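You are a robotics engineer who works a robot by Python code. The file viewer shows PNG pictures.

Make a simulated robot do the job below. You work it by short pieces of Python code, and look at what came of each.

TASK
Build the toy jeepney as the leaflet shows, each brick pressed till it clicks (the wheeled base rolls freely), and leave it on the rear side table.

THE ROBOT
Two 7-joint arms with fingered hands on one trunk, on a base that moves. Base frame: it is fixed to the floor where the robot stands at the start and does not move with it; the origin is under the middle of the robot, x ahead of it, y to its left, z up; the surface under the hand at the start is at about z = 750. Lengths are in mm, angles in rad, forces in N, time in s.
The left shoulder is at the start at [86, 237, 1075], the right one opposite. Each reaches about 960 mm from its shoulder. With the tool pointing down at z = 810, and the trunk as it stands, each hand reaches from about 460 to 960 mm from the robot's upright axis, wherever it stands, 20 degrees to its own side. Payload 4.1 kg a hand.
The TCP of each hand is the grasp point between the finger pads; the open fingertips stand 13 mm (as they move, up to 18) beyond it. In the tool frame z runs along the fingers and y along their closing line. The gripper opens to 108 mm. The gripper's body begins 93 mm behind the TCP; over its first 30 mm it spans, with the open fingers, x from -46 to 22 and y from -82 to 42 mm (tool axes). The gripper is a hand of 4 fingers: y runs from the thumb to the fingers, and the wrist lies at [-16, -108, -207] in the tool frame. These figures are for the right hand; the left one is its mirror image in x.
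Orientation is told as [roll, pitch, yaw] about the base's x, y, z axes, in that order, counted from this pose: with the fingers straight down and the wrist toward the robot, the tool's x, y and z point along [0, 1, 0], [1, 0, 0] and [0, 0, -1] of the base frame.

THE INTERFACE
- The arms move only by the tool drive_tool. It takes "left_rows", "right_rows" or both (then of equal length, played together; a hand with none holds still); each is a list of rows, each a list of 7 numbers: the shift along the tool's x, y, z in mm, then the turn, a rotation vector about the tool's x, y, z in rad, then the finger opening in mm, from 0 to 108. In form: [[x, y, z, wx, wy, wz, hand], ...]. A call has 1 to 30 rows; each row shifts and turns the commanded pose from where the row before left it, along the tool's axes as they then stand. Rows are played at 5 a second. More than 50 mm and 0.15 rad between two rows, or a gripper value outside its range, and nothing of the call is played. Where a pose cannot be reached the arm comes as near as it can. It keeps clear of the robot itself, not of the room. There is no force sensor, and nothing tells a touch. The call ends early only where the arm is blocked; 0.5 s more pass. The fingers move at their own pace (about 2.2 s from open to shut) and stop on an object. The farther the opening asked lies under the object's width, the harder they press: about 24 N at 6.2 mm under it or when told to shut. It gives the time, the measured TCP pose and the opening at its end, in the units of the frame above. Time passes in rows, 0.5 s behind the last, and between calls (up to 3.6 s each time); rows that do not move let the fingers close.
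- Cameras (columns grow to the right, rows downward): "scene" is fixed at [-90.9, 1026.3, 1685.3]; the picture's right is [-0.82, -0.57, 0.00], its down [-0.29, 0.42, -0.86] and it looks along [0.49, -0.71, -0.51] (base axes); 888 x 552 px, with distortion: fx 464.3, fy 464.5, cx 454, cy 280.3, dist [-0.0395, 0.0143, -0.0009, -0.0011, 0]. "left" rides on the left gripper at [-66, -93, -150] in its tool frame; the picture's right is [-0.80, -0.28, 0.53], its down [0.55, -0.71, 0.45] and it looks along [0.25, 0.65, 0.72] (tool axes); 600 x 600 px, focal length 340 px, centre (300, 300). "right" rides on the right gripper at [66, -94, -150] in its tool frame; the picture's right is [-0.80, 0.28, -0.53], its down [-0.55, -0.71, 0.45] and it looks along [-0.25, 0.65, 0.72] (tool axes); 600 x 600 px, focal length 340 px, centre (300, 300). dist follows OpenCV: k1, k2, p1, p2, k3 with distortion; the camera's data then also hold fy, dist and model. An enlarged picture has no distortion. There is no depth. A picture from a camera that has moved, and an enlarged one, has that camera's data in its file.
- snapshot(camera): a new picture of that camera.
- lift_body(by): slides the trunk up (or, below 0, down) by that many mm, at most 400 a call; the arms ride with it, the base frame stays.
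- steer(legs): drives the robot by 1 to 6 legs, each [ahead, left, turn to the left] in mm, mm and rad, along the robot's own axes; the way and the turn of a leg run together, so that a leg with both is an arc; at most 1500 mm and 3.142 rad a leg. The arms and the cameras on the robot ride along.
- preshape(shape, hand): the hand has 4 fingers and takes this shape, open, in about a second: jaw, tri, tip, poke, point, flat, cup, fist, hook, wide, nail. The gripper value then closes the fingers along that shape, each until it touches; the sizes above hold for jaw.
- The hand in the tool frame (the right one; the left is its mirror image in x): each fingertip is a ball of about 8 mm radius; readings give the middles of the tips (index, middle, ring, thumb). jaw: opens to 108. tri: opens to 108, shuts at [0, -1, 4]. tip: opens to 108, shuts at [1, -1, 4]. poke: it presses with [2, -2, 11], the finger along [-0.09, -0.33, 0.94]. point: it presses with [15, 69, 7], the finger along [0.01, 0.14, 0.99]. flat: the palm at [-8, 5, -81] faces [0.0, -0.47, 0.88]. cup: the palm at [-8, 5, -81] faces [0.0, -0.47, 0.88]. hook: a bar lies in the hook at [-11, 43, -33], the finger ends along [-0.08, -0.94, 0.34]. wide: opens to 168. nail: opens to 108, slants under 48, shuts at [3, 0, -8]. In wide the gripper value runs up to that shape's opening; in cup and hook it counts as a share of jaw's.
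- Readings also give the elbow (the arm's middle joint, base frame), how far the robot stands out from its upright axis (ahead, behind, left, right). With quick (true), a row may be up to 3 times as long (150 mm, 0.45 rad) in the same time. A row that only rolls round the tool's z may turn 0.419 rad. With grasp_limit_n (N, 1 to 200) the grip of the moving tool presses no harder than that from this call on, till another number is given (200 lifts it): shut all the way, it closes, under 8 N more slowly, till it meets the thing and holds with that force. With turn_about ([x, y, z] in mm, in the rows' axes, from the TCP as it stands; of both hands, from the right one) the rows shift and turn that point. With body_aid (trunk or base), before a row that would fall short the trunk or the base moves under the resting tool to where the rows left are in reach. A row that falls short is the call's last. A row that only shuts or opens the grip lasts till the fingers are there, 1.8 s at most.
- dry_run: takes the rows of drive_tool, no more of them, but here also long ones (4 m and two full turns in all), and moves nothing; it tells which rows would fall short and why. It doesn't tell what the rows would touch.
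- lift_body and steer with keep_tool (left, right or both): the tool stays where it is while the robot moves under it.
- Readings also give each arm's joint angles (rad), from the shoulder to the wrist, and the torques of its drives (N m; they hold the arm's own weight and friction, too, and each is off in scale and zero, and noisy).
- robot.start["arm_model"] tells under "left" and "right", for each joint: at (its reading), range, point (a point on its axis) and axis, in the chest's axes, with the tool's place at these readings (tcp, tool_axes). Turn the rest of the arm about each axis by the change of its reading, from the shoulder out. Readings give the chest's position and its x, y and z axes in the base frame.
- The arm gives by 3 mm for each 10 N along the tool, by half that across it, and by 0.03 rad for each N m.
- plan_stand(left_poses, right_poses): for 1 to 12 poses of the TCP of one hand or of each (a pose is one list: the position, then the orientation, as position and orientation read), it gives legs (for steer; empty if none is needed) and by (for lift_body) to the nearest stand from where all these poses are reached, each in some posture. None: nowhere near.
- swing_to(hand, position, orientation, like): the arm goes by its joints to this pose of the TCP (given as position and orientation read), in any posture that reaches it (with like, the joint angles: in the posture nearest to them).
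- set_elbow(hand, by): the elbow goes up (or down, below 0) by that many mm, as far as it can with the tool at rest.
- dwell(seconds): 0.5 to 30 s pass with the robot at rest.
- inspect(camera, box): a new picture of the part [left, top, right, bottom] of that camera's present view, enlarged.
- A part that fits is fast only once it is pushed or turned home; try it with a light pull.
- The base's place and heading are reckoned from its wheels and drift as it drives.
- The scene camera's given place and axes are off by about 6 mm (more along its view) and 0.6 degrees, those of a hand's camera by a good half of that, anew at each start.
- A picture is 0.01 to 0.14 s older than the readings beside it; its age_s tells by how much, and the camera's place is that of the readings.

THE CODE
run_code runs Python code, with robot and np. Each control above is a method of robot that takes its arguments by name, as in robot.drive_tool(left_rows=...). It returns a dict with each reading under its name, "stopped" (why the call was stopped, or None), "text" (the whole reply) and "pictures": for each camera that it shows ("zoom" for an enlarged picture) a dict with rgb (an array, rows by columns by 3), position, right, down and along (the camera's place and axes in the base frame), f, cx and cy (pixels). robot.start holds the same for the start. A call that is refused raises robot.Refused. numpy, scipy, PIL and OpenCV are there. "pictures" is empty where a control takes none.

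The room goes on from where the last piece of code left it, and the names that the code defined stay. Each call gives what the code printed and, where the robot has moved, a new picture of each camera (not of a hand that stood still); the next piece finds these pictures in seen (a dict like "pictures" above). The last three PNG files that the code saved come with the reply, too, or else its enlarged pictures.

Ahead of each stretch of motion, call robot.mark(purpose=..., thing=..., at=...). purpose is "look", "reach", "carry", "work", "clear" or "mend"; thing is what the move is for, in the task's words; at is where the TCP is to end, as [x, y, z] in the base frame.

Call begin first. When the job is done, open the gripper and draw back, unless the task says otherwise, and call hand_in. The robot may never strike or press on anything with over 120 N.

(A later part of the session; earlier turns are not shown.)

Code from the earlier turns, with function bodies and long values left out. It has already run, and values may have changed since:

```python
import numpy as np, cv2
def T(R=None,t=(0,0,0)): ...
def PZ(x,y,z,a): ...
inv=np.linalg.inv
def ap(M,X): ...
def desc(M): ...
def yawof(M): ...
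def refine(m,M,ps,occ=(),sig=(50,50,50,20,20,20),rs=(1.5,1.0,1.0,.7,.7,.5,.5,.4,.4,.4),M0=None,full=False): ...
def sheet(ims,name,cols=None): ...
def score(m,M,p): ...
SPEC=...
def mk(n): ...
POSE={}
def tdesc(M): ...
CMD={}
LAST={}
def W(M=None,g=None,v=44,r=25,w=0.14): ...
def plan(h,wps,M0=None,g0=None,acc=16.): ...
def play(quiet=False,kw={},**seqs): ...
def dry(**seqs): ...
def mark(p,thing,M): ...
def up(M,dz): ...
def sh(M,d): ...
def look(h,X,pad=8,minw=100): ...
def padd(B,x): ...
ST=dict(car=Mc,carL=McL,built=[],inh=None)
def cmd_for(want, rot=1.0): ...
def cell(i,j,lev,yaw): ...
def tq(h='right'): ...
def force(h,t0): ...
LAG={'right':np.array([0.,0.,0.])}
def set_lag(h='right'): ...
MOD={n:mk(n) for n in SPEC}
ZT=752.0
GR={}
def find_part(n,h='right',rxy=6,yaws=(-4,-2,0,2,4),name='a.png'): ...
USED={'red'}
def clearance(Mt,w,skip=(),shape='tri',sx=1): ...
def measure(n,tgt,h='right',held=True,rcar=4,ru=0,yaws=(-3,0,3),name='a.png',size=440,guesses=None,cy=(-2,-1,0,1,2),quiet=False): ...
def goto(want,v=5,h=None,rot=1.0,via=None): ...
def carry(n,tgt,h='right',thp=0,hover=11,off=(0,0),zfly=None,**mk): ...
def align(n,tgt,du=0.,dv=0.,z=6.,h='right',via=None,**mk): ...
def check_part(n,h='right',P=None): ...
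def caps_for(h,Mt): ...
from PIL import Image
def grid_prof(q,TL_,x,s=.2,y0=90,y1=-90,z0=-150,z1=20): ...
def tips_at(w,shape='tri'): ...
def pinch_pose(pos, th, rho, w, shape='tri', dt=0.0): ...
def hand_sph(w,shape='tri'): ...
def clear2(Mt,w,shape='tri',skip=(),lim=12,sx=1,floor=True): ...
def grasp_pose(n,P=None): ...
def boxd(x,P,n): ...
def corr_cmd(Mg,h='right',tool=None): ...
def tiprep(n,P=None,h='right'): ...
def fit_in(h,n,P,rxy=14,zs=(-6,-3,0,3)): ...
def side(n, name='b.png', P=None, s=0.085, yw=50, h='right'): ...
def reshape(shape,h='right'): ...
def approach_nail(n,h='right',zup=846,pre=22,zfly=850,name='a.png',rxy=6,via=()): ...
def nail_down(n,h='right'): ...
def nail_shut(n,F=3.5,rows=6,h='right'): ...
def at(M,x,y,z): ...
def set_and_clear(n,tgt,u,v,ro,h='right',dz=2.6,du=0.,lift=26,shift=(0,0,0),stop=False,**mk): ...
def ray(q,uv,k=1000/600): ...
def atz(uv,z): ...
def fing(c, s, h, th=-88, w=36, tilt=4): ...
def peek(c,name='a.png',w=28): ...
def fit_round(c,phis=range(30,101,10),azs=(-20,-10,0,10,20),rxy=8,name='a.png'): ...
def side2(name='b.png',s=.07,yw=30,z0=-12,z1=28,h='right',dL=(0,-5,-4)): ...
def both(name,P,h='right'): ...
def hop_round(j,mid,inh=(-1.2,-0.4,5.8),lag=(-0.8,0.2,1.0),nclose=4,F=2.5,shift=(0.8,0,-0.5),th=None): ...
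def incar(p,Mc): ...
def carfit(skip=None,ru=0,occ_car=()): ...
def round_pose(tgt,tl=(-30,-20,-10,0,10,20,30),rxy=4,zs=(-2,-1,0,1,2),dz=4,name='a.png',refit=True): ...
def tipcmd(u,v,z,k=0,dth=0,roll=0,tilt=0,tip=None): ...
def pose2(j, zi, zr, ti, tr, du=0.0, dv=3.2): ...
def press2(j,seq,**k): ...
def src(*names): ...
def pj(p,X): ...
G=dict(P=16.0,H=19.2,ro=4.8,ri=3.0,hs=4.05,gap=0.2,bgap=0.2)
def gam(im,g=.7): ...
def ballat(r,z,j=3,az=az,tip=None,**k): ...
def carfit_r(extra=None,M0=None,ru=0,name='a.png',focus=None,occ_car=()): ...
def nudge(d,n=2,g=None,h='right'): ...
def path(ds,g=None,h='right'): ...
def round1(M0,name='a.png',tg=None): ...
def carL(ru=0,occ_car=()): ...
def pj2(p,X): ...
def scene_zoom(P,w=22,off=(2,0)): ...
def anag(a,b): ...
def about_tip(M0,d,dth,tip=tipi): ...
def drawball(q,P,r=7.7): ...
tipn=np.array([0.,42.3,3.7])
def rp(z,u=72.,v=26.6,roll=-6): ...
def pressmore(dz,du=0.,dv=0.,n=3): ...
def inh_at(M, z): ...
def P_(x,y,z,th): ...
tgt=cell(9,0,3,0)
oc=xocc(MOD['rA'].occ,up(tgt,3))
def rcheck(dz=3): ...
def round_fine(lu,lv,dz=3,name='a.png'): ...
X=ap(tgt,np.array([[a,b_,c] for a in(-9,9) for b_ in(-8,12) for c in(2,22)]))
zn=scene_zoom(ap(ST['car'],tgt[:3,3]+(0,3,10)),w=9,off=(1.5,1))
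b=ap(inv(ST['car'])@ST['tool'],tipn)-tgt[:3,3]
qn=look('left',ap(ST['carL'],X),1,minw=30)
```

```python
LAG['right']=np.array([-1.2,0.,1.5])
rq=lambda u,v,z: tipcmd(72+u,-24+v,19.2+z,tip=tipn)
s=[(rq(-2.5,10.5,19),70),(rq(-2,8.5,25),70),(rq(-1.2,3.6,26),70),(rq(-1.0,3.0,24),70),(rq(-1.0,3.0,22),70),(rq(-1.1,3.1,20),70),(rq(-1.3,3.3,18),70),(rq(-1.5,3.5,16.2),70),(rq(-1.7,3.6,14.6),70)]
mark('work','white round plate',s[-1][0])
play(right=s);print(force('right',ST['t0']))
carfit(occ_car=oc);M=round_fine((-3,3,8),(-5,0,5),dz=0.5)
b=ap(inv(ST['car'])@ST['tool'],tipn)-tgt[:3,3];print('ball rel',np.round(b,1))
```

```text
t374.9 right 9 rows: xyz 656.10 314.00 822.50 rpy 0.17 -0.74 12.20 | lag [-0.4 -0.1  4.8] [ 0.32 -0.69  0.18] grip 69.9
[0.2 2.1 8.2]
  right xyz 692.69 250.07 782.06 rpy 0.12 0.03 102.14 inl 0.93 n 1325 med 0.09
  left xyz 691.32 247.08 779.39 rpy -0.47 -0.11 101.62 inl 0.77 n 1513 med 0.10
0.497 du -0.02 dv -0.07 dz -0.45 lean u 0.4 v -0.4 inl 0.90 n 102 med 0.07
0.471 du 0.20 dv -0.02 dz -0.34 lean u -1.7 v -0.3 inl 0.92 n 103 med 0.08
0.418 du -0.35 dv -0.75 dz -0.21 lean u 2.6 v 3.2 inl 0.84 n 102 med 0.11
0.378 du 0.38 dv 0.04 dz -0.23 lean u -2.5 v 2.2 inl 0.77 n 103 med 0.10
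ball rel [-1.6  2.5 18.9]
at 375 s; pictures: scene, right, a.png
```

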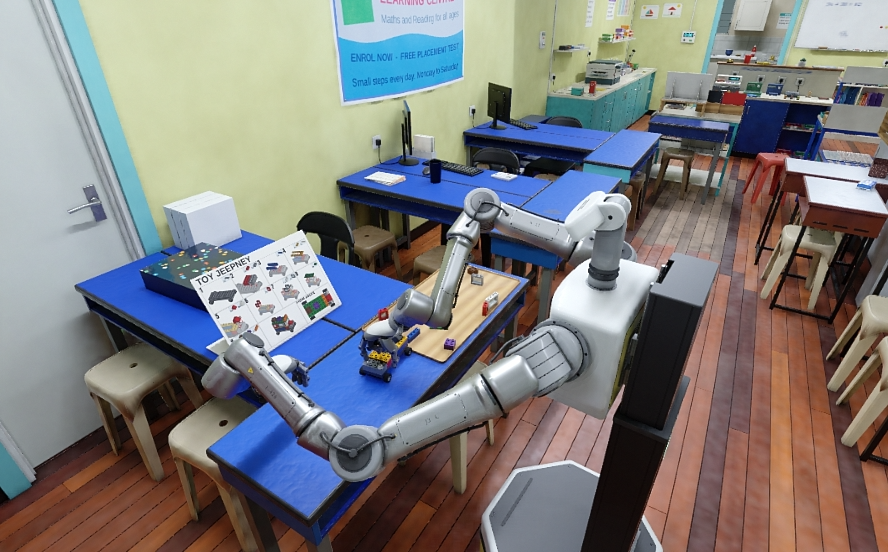

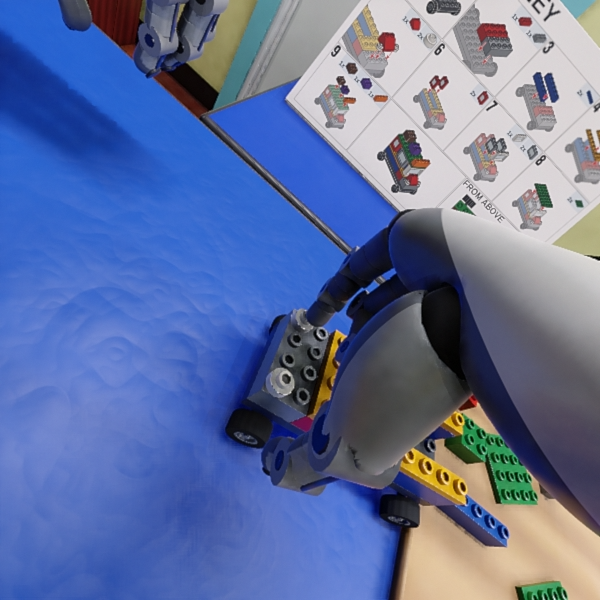

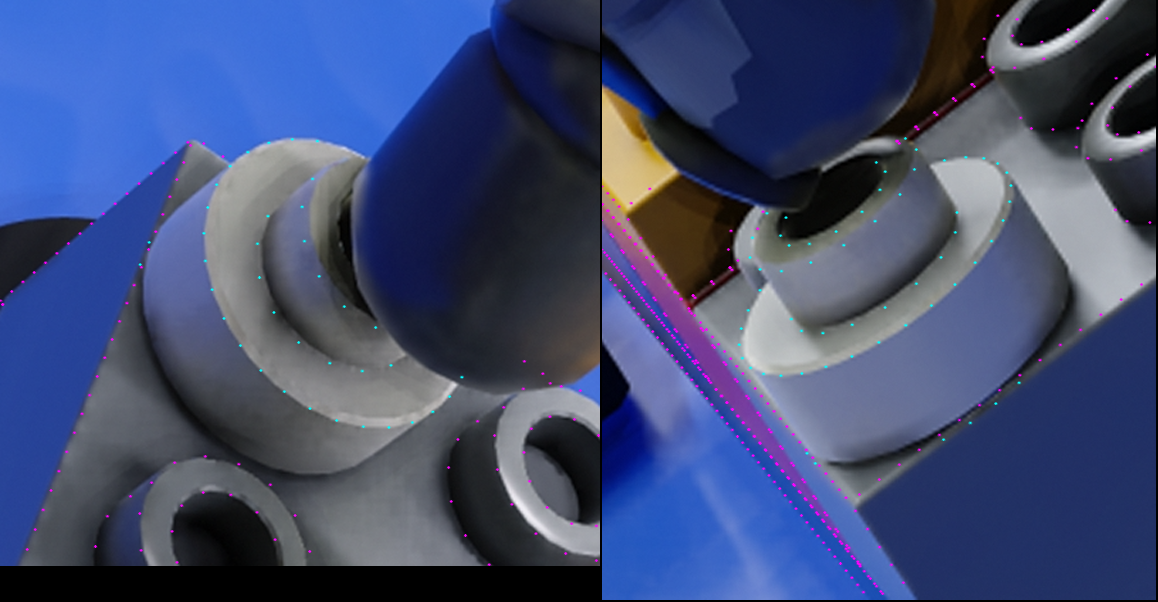

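```python
ST['built'].append(('rB',tgt.copy()))
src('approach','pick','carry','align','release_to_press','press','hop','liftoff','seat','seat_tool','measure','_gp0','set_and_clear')
print({k:v for k,v in GR.items()})
```

```text
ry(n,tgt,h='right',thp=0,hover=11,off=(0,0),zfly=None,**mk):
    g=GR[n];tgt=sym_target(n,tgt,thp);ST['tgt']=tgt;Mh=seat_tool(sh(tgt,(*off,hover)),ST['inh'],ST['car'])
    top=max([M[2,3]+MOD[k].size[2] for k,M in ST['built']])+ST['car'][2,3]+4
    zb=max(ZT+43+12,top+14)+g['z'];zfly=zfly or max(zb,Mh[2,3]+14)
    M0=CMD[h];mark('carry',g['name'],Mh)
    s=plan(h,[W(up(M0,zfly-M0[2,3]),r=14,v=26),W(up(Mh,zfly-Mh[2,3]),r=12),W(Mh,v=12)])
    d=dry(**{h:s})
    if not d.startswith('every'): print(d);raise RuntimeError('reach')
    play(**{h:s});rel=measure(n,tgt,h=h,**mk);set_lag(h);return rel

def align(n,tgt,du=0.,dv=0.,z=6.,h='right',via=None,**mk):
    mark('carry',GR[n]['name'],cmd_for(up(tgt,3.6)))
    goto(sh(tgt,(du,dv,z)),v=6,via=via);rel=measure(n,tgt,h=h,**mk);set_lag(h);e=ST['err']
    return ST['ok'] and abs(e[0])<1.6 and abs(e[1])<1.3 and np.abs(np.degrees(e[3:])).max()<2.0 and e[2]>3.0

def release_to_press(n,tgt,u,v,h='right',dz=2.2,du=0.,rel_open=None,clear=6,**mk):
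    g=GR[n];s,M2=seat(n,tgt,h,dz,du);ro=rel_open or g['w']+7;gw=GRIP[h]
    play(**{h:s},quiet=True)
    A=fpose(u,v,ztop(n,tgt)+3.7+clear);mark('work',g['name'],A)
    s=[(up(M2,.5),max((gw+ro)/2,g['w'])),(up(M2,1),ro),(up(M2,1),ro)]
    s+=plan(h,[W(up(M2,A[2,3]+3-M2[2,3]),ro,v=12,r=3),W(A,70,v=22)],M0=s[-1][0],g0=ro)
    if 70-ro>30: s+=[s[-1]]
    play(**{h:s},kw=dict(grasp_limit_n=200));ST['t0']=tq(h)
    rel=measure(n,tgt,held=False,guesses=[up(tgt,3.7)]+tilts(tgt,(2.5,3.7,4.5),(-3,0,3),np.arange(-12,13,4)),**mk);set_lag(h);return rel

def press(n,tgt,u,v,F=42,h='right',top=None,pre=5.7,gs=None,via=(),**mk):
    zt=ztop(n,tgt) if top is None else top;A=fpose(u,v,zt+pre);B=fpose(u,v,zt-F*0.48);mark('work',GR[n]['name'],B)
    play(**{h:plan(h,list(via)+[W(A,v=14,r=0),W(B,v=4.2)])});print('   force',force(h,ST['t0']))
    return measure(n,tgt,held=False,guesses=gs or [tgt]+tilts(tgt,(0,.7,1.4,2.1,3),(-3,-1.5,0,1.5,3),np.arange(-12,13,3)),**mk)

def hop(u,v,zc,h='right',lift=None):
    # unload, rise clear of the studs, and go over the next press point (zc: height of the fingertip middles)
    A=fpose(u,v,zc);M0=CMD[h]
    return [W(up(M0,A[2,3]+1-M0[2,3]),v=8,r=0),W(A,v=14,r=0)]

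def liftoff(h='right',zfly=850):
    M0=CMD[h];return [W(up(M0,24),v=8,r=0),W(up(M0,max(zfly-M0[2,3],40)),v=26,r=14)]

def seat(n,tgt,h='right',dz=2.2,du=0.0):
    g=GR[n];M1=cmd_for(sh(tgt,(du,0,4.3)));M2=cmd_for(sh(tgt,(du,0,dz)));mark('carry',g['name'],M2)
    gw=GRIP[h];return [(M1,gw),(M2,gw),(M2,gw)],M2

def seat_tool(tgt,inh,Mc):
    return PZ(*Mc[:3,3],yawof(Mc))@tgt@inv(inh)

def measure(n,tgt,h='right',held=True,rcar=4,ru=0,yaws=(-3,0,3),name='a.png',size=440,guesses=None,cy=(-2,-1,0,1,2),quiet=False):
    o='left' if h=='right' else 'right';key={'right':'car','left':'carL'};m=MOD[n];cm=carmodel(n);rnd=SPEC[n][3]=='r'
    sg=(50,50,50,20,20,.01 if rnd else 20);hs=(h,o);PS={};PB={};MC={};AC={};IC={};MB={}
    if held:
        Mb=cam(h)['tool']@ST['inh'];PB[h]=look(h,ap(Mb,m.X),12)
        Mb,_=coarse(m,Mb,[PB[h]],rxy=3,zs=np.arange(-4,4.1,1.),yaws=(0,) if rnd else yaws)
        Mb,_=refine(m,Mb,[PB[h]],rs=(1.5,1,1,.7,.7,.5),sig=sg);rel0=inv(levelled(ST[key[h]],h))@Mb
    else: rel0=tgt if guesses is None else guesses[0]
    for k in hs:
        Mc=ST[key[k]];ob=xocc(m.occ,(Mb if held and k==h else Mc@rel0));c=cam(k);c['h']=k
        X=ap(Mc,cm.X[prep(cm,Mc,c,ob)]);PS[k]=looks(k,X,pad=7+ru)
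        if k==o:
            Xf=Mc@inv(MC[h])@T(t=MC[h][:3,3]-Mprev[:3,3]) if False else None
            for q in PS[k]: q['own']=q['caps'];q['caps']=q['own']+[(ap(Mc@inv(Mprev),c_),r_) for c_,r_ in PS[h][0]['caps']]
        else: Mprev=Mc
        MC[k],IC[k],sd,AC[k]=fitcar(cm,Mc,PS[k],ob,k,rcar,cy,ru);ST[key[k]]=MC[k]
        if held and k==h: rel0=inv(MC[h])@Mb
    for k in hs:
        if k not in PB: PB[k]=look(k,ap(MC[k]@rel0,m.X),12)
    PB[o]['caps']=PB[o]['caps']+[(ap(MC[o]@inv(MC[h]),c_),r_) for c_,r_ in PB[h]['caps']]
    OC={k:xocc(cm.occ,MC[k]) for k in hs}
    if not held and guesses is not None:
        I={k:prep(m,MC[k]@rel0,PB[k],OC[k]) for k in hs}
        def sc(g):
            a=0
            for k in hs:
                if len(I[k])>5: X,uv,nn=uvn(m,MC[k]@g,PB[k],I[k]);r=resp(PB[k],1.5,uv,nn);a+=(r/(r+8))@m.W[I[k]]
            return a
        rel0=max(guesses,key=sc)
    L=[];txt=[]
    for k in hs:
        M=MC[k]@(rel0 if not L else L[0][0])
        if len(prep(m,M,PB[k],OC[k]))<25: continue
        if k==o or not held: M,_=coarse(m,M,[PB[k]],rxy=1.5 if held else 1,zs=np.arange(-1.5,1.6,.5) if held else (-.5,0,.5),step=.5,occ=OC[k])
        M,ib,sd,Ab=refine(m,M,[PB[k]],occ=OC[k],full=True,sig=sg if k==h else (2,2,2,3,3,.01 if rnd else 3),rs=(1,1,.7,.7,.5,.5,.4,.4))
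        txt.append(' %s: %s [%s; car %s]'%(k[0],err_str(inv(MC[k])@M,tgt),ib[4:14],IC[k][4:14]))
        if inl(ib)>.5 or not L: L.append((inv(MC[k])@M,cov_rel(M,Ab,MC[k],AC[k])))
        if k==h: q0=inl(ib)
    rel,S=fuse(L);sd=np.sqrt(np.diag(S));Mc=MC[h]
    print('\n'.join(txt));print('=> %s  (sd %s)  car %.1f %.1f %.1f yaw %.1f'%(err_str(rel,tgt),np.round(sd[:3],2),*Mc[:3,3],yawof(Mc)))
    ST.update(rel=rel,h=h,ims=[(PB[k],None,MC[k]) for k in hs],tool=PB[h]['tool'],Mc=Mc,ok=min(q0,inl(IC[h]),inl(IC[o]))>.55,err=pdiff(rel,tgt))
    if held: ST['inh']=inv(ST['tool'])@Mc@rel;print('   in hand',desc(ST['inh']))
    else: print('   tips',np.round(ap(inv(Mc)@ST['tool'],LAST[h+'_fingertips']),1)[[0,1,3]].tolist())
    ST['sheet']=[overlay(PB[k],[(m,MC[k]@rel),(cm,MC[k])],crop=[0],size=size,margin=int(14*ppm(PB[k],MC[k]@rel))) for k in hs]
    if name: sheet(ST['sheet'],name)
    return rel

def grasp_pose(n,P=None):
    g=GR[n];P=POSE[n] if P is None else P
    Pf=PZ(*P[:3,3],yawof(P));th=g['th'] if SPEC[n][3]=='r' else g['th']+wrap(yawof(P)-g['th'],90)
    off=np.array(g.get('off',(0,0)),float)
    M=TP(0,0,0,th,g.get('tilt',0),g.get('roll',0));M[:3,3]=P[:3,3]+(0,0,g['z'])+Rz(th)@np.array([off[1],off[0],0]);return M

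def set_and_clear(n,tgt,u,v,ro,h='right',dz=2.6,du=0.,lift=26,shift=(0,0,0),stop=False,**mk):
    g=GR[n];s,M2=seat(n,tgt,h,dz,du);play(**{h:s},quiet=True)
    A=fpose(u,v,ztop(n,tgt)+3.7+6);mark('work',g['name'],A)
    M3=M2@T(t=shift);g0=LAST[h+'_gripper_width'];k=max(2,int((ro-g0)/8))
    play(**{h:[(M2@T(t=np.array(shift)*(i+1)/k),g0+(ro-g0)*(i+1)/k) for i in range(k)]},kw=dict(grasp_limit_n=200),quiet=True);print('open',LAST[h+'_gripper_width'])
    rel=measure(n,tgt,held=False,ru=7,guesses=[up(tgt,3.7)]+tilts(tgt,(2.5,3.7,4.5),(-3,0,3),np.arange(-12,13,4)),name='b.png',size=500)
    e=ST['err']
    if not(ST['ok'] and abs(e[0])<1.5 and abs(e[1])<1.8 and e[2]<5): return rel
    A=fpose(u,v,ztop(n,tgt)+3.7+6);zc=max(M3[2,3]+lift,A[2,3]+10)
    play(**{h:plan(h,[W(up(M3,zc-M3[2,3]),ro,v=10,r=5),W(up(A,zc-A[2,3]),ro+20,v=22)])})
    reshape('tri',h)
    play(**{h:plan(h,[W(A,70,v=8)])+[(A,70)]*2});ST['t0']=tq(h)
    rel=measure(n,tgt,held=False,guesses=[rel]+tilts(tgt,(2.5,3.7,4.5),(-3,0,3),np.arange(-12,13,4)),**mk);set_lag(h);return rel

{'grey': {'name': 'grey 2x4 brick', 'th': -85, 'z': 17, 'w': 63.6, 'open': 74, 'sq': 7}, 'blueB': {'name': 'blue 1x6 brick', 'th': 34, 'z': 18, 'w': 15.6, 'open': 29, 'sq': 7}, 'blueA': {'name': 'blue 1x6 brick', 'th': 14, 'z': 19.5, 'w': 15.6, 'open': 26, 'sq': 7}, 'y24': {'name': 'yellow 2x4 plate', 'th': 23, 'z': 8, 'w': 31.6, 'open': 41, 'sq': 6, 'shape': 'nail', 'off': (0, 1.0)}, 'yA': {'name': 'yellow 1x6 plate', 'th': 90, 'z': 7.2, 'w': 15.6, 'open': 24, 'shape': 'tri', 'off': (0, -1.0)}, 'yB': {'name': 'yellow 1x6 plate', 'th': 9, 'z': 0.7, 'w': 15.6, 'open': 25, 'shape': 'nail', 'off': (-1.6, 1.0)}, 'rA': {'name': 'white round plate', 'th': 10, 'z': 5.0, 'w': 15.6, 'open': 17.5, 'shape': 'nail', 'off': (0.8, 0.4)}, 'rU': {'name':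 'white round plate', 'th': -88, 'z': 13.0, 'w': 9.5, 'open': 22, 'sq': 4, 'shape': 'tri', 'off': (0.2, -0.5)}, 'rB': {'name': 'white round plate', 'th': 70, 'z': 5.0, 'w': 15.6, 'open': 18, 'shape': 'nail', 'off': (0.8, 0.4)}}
at 375 s; pictures: none, as the robot has not moved
```

```python
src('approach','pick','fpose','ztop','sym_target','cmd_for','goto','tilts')
print(SPEC['slope'],SPEC['rwA'],SPEC['white'],SPEC['gwA'],SPEC['gA'],SPEC['brown'],SPEC['orange'])
z1=robot.inspect(camera='right',box=[285,0,600,250])['pictures']['zoom'];Image.fromarray(z1['rgb']).save('a.png')
z2=robot.inspect(camera='scene',box=[185,225,345,360])['pictures']['zoom'];Image.fromarray(z2['rgb']).save('b.png')
z3=robot.inspect(camera='scene',box=[355,255,535,385])['pictures']['zoom'];Image.fromarray(z3['rgb']).save('c.png')
```

```text
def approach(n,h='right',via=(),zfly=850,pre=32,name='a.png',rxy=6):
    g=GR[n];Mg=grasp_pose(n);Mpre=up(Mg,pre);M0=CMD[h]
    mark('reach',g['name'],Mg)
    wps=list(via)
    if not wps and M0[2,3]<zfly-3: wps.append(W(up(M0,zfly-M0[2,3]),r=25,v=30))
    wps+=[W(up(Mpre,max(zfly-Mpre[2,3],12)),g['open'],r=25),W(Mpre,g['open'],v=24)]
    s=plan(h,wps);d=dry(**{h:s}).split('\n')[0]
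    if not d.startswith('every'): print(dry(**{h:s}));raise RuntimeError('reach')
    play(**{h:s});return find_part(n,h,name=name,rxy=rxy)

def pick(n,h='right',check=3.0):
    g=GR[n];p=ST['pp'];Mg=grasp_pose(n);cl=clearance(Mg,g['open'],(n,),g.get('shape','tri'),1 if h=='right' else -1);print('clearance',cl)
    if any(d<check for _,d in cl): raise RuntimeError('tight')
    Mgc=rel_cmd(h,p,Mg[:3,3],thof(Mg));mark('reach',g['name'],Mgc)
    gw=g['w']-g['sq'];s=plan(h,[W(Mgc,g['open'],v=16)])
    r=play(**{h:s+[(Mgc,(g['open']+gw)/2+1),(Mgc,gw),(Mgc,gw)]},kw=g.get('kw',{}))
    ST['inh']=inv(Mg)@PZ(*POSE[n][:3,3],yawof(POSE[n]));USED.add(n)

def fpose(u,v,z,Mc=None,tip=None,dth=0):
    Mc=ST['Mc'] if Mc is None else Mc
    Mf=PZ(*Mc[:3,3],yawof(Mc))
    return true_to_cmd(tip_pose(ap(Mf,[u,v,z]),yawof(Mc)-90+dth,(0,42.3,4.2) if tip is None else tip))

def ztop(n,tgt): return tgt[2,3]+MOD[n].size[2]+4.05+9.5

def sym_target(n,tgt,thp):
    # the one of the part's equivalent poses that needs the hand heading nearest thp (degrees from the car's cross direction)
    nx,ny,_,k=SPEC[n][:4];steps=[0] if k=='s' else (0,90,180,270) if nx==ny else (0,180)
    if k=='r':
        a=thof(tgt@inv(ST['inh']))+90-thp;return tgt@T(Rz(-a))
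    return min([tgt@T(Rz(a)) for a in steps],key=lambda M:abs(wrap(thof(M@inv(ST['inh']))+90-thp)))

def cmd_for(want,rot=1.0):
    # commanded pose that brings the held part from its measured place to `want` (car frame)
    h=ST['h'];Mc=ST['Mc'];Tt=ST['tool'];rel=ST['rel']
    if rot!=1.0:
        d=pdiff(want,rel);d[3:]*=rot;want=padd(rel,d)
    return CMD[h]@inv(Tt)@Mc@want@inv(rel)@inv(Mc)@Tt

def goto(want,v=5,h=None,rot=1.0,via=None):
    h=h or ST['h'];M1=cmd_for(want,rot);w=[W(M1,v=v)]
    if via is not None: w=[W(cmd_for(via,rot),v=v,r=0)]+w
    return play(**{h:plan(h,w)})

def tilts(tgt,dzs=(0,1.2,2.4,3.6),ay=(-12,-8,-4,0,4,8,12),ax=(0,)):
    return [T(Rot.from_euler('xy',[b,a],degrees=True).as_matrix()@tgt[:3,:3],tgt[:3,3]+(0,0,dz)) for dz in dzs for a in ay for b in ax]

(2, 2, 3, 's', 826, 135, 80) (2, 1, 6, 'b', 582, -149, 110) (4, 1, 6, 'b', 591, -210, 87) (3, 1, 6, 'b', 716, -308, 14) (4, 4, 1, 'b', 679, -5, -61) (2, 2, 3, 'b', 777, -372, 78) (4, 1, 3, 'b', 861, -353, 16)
at 375 s; pictures: a.png, b.png, c.png
```

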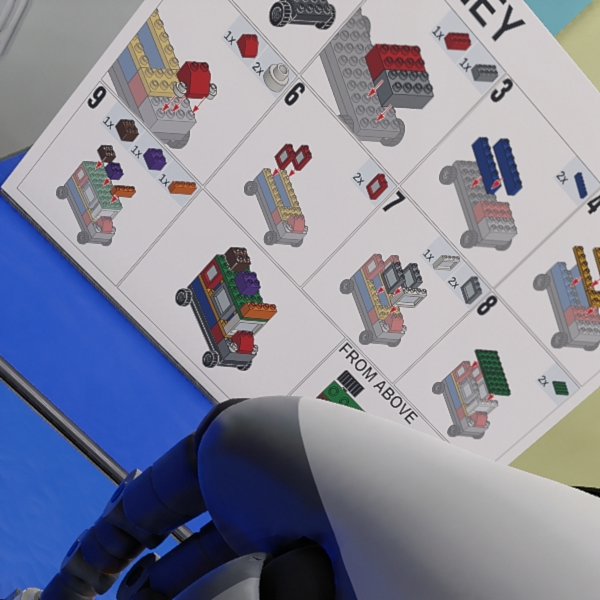

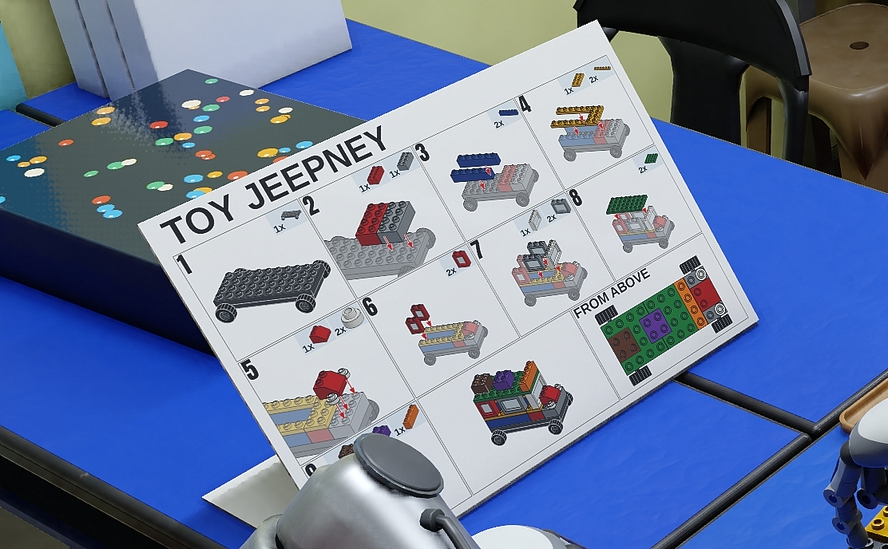

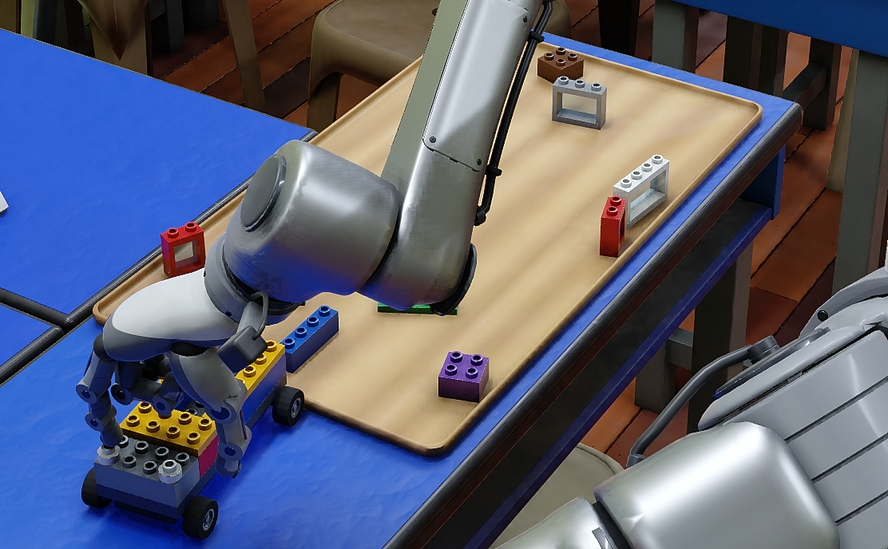

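```python
n='slope';GR[n]=dict(name='red slope brick',th=-11,z=16.4,w=31.6,open=40,sq=5,shape='tip',off=(-5.3,1.5))
Mg=grasp_pose(n);print(tdesc(Mg),clear2(Mg,40,'tip',(n,),14,floor=False),clearance(Mg,40,(n,),'tip'))
M0=CMD['right']
mark('work','white round plate',up(M0,-1.5));play(right=[(up(M0,-1.5),70)],quiet=True);print(force('right',ST['t0']))
mark('reach','red slope brick',Mg)
s1=[(up(M0,3),70),(up(M0,9),70),(up(M0,20),70),(sh(M0,(8,-8,34)),70)]
play(right=s1,quiet=True);reshape('tip')
Mpre=up(Mg,34)
s=plan('right',[W(up(Mpre,48),40,r=25),W(Mpre,40,v=24)]);d=dry(right=s);assert d.startswith('every'),d
play(right=s);print(LAST['right_fingertips'])
find_part(n,rxy=7,name=None);a_=ST['pim'];pp=ST['pp'];find_part('sgreen',rxy=7,name=None);sheet([a_,ST['pim']],'a.png');ST['pp']=pp
Mg=grasp_pose(n);print(tdesc(Mg),clear2(Mg,40,'tip',(n,),14,floor=False),clearance(Mg,40,(n,),'tip'))
```

```text
xyz 829.31 131.75 768.40 rpy 0.00 0.00 -10.56 {'rwB': (7.8, 'ring'), 'sgreen': (-0.5, 'thumb')} [('sgreen', -0.6)]
[-1.5  1.4 12.3]
t380.3 right 10 rows: xyz 828.50 131.10 804.20 rpy -0.00 -0.06 -10.49 | lag [-0.8 -0.7  1.8] [-0.01 -0.06  0.07] grip 39.4
[[0.1, 28.3, 3.9], [-9.9, -3.8, -51.0], [-26.6, -8.5, -60.3], [-2.3, -27.9, 2.9]]
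slope xyz 824.13 134.85 752.19 rpy 0.27 -0.10 80.29 inl 0.70 n 204 med 0.08 moved [-4.7 -2.4  0.2]
sgreen xyz 770.25 121.75 752.73 rpy 0.03 0.16 5.37 inl 0.98 n 234 med 0.05 moved [-4.4 -2.9  0.7]
xyz 824.71 129.37 768.59 rpy 0.00 0.00 -9.71 {'rwB': (9.8, 'ring'), 'sgreen': (-0.9, 'thumb')} [('rwB', 13.6), ('sgreen', -0.9)]
at 380 s; pictures: scene, right, a.png
```

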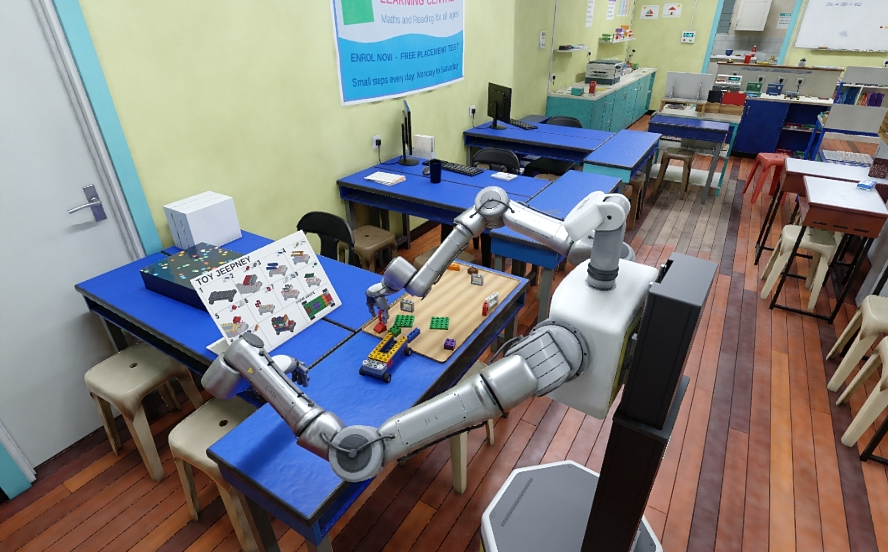

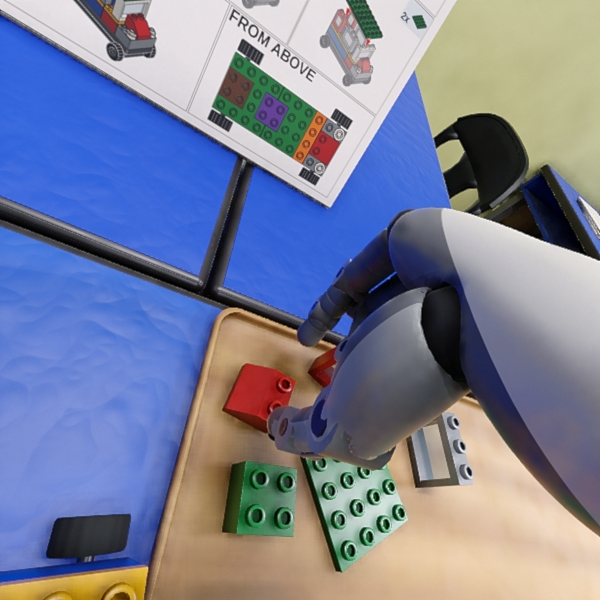

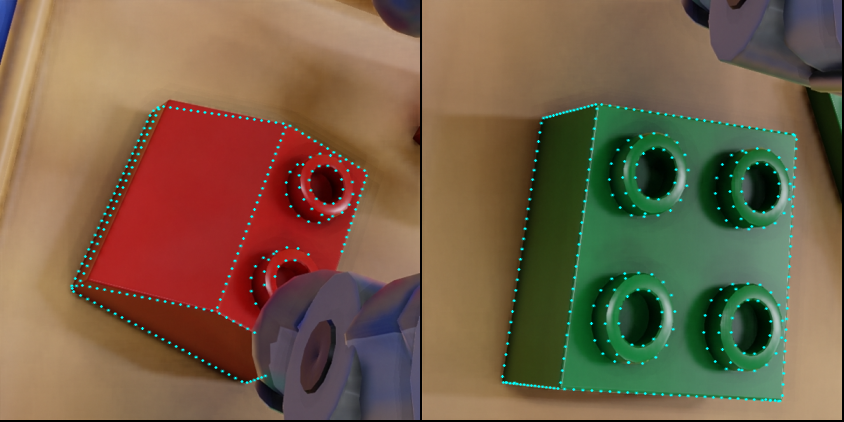

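```python
pp=ST['pp'];best=[]
for lip in (3.,3.4,4,4.5,5,5.5,6,6.4,7):
    G['lip']=lip;m=mk('slope');M,info=refine(m,POSE['slope'],[pp],sig=(50,50,1.,.5,.5,20),M0=PZ(*POSE['slope'][:2,3],ZT,yawof(POSE['slope'])));best.append((score(m,M,pp),lip,info));print(lip,round(best[-1][0],3),info,desc(M))
G['lip']=max(best)[1];MOD['slope']=mk('slope');find_part('slope',rxy=2)
```

```text
3.0 0.443 inl 0.67 n 204 med 0.04 xyz 824.05 134.89 752.29 rpy 0.14 -0.06 80.45
3.4 0.441 inl 0.68 n 204 med 0.03 xyz 824.06 134.89 752.28 rpy 0.14 -0.06 80.44
4 0.445 inl 0.69 n 206 med 0.05 xyz 824.06 134.88 752.28 rpy 0.16 -0.05 80.43
4.5 0.46 inl 0.80 n 204 med 0.05 xyz 824.07 134.87 752.25 rpy 0.15 -0.06 80.43
5 0.479 inl 0.83 n 206 med 0.05 xyz 824.07 134.86 752.25 rpy 0.20 -0.07 80.40
5.5 0.505 inl 0.85 n 206 med 0.06 xyz 824.05 134.90 752.31 rpy 0.28 -0.07 80.25
6 0.546 inl 0.93 n 208 med 0.07 xyz 824.13 134.83 752.17 rpy 0.24 -0.18 80.21
6.4 0.571 inl 0.94 n 206 med 0.04 xyz 824.08 134.88 752.26 rpy 0.25 -0.13 80.28
7 0.564 inl 0.92 n 206 med 0.04 xyz 824.04 134.89 752.26 rpy 0.25 0.02 80.33
slope xyz 824.09 134.86 752.24 rpy 0.23 -0.13 80.29 inl 0.94 n 206 med 0.04 moved [-0.   0.   0.1]
at 380 s; pictures: a.png
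```

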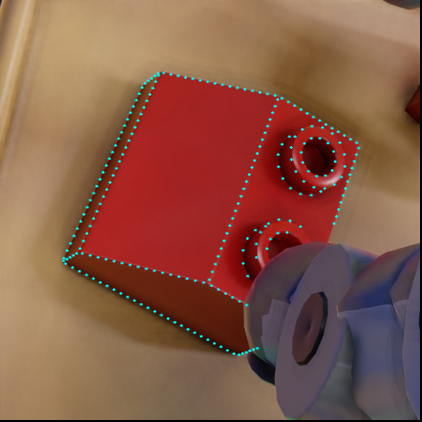

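```python
n='slope';GR[n].update(z=18.2,off=(-4.8,2.0))
Mg=grasp_pose(n);print(clearance(Mg,40,(n,),'tip'))
Mgc=corr_cmd(Mg);mark('reach','red slope brick',Mgc);ST['t0']=tq().copy()
play(right=plan('right',[W(up(Mgc,14),40,v=14,r=3),W(Mgc,40,v=6)]));print(force('right',ST['t0']))
M=check_part(n);tiprep(n,M)
```

```text
[('rwB', 14.3), ('sgreen', 0.0)]
t381.5 right 4 rows: xyz 825.40 130.60 771.40 rpy -0.11 0.11 -9.85 | lag [-0.2  0.7  2.4] [-0.07  0.17  0.05] grip 40.2
[-0.4  0.6 -0.1]
in tool xyz 4.06 -2.62 18.70 rpy -179.80 0.84 -0.09 inl 0.98 n 205 med 0.05 | z 752.2 tips [[0.1, 28.3, 3.9], [-9.9, -3.8, -51.0], [-26.6, -8.5, -60.3], [-2.3, -27.9, 2.9]]
   tips in part frame [[-3.3, -30.1, 15.2], [-13.1, 1.9, 70.2], [-5.6, 26.1, 16.4]] tool [[0.1, 28.3, 3.9], [-9.9, -3.8, -51.0], [-2.3, -27.9, 2.9]]
at 382 s; pictures: scene, right, a.png
```

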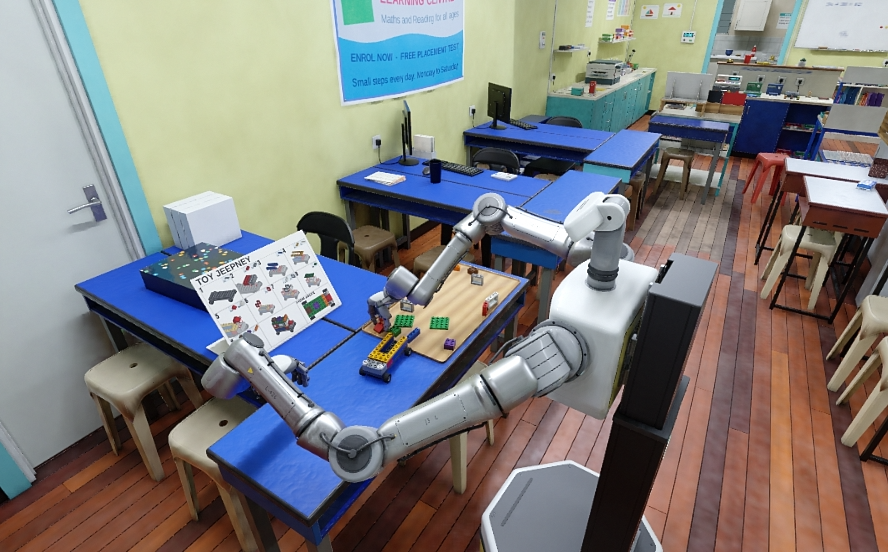

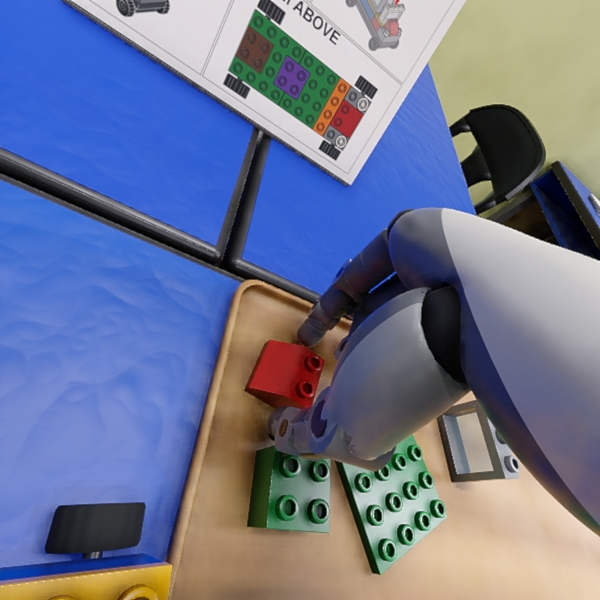

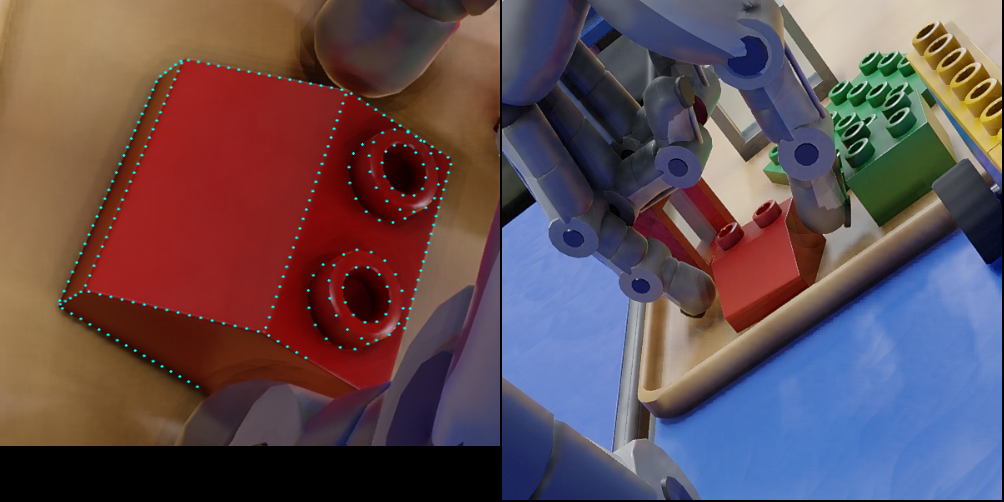

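```python
Mgc=up(CMD['right']@T(t=(-0.8,-0.8,0)),-1.6);mark('reach','red slope brick',Mgc)
play(right=[(Mgc,36),(Mgc,31),(Mgc,26),(Mgc,26)],kw=dict(grasp_limit_n=200))
M=check_part(n,P=ST['pM']);tiprep(n,M);ST['inh']=inv(ST['pp']['tool'])@M;USED.add(n)
ST['car']=ST['Mc']=PZ(692.,250.3,781.2,102.05)
rel=carry(n,cell(8.5,1.5,3,0),thp=0,hover=13,off=(0,0),size=560);tgt=ST['tgt']
```

```text
t383.4 right 4 rows: xyz 825.50 128.70 768.60 rpy 0.00 0.11 -9.85 | lag [ 0.9 -0.5  1.2] [0.04 0.15 0.05] grip 27.5
in tool xyz 6.59 -1.10 16.28 rpy -179.32 0.76 -1.59 inl 0.97 n 191 med 0.05 | z 751.7 tips [[1.1, 19.7, 4.1], [-9.4, -4.6, -61.3], [-27.0, -6.6, -68.5], [-0.6, -21.7, 2.0]]
   tips in part frame [[-6.2, -21.5, 12.8], [-16.1, 3.0, 78.2], [-6.8, 19.9, 15.0]] tool [[1.1, 19.7, 4.1], [-9.4, -4.6, -61.3], [-0.6, -21.7, 2.0]]
t386.1 right 11 rows: xyz 679.40 307.10 831.20 rpy -1.03 -0.69 10.83 | lag [-1.3  0.3  1.4] [-0.28 -0.04  0.36] grip 27.0
 r: du -0.26 dv 0.52 dz 14.28 | rot -0.08 0.56 -0.77 [0.96 n 189; car 0.91 n 218]
 l: du -0.11 dv 1.13 dz 14.79 | rot -0.22 1.24 -1.18 [0.79 n 204; car 0.73 n 141]
=> du -0.09 dv 1.03 dz 14.87 | rot -0.06 1.14 -1.06  (sd [0.13 0.11 0.12])  car 690.8 250.2 782.1 yaw 102.0
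   in hand xyz 6.21 -1.86 15.86 rpy -179.28 -0.32 -0.17
at 386 s; pictures: scene, right, a.png
```

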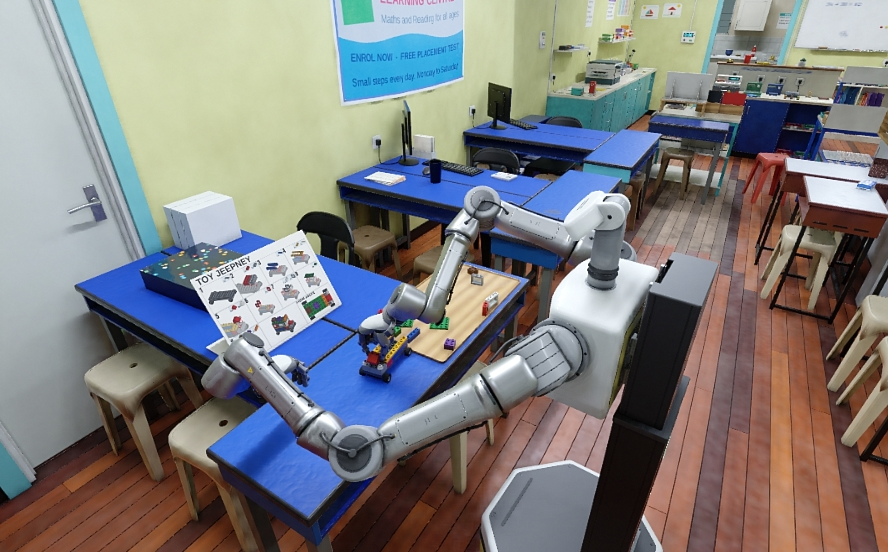

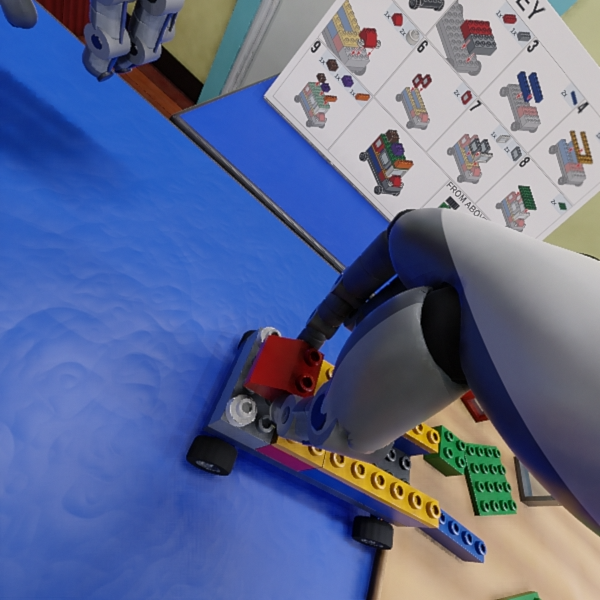

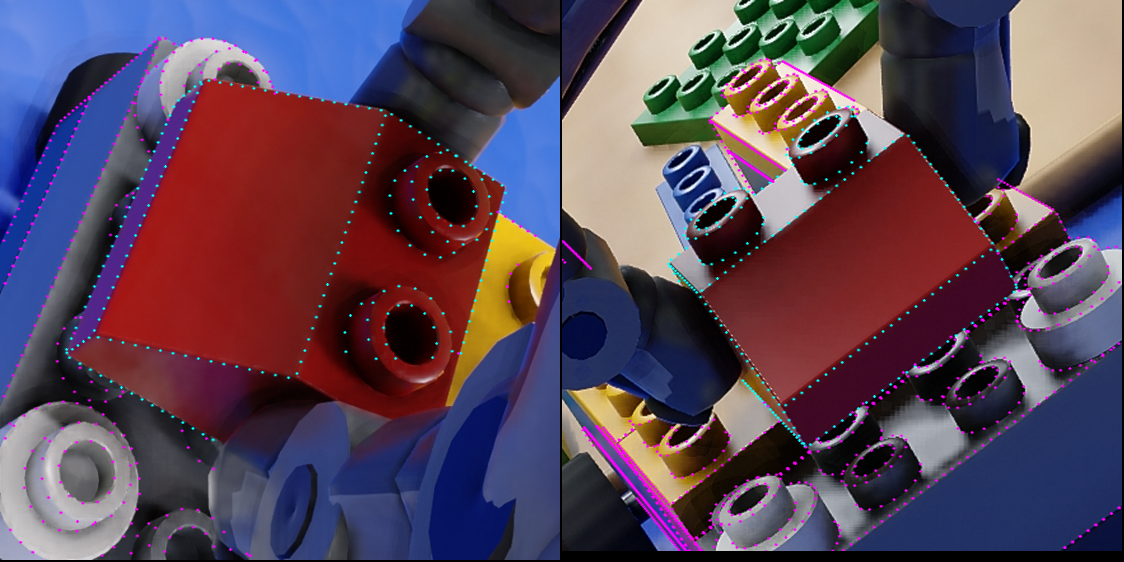

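```python
ST['rel']=padd(ST['rel'],np.array([0,-0.25,-0.3,0,0,0])) if False else ST['rel']
ok=align(n,tgt,du=0.7,dv=0.2,z=8.3,size=560);print(ok)
```

```text
t387.0 right 2 rows: xyz 680.00 307.70 824.30 rpy 0.29 -0.86 11.52 | lag [-1.5  0.2  1.2] [-0.06 -0.24  0.01] grip 27.3
 r: du 0.09 dv 0.08 dz 7.34 | rot -0.12 -0.93 1.08 [0.96 n 194; car 0.92 n 262]
 l: du -1.09 dv 0.53 dz 7.04 | rot -0.73 0.10 1.26 [0.81 n 204; car 0.73 n 126]
=> du 0.14 dv 0.33 dz 7.58 | rot -0.38 -0.42 1.02  (sd [0.12 0.11 0.12])  car 692.0 251.0 780.4 yaw 102.1
   in hand xyz 6.44 -2.29 16.21 rpy -179.45 -0.07 -1.49
True
at 387 s; pictures: scene, right, a.png
```

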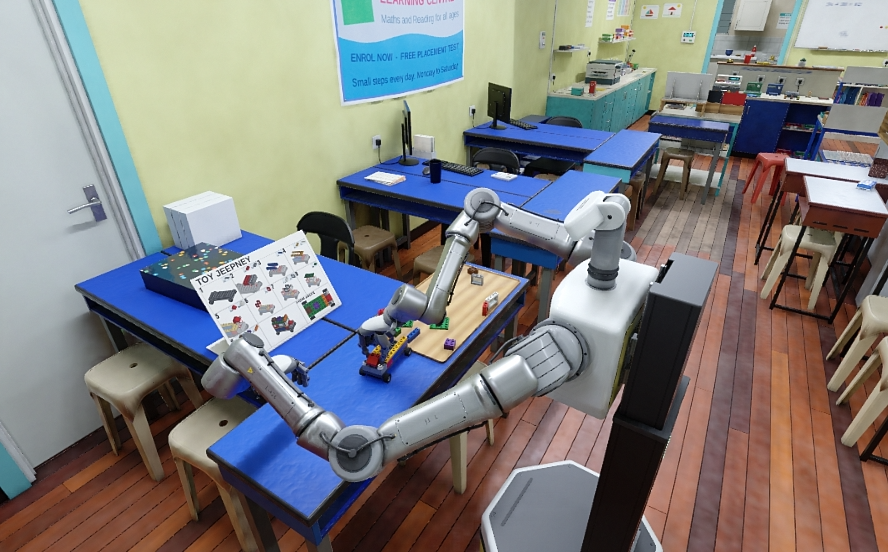

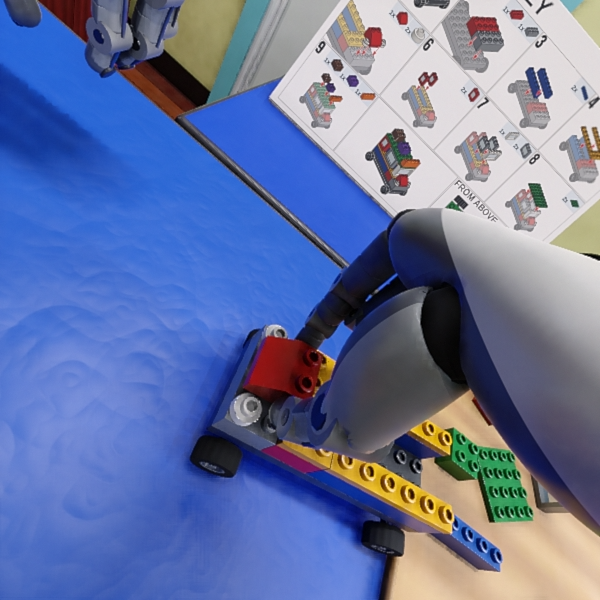

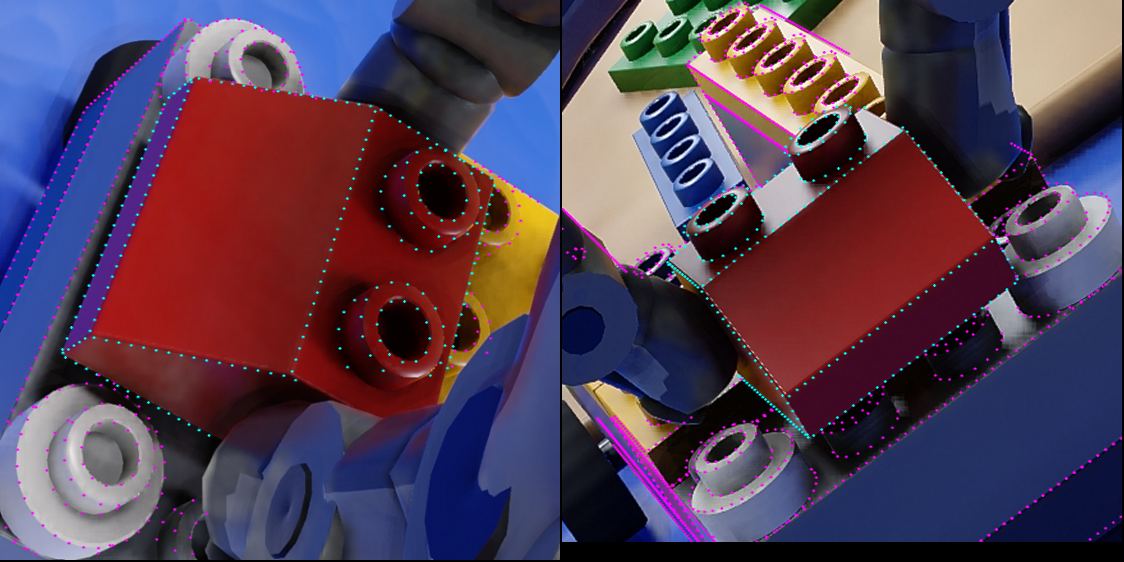

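```python
mark('carry','red slope brick',cmd_for(up(tgt,3.6)))
goto(sh(tgt,(0.6,0.1,4.2)),v=2.,rot=0.6);rel=measure(n,tgt,size=560);set_lag()
```

```text
t387.9 right 2 rows: xyz 680.50 307.40 820.50 rpy 0.11 -0.29 11.06 | lag [-1.1 -0.6  0.8] [-0.04  0.12  0.16] grip 27.7
 r: du -0.02 dv -0.37 dz 3.60 | rot 0.37 -0.18 -0.09 [0.97 n 194; car 0.91 n 255]
 l: du -1.46 dv 0.20 dz 3.26 | rot -0.16 -0.51 -0.07 [0.79 n 202; car 0.75 n 129]
=> du 0.19 dv -0.03 dz 4.03 | rot 0.25 -0.36 -0.12  (sd [0.12 0.11 0.13])  car 690.9 251.0 781.2 yaw 102.0
   in hand xyz 6.28 -2.27 15.96 rpy -179.40 0.08 -0.89
at 388 s; pictures: scene, right, a.png
```

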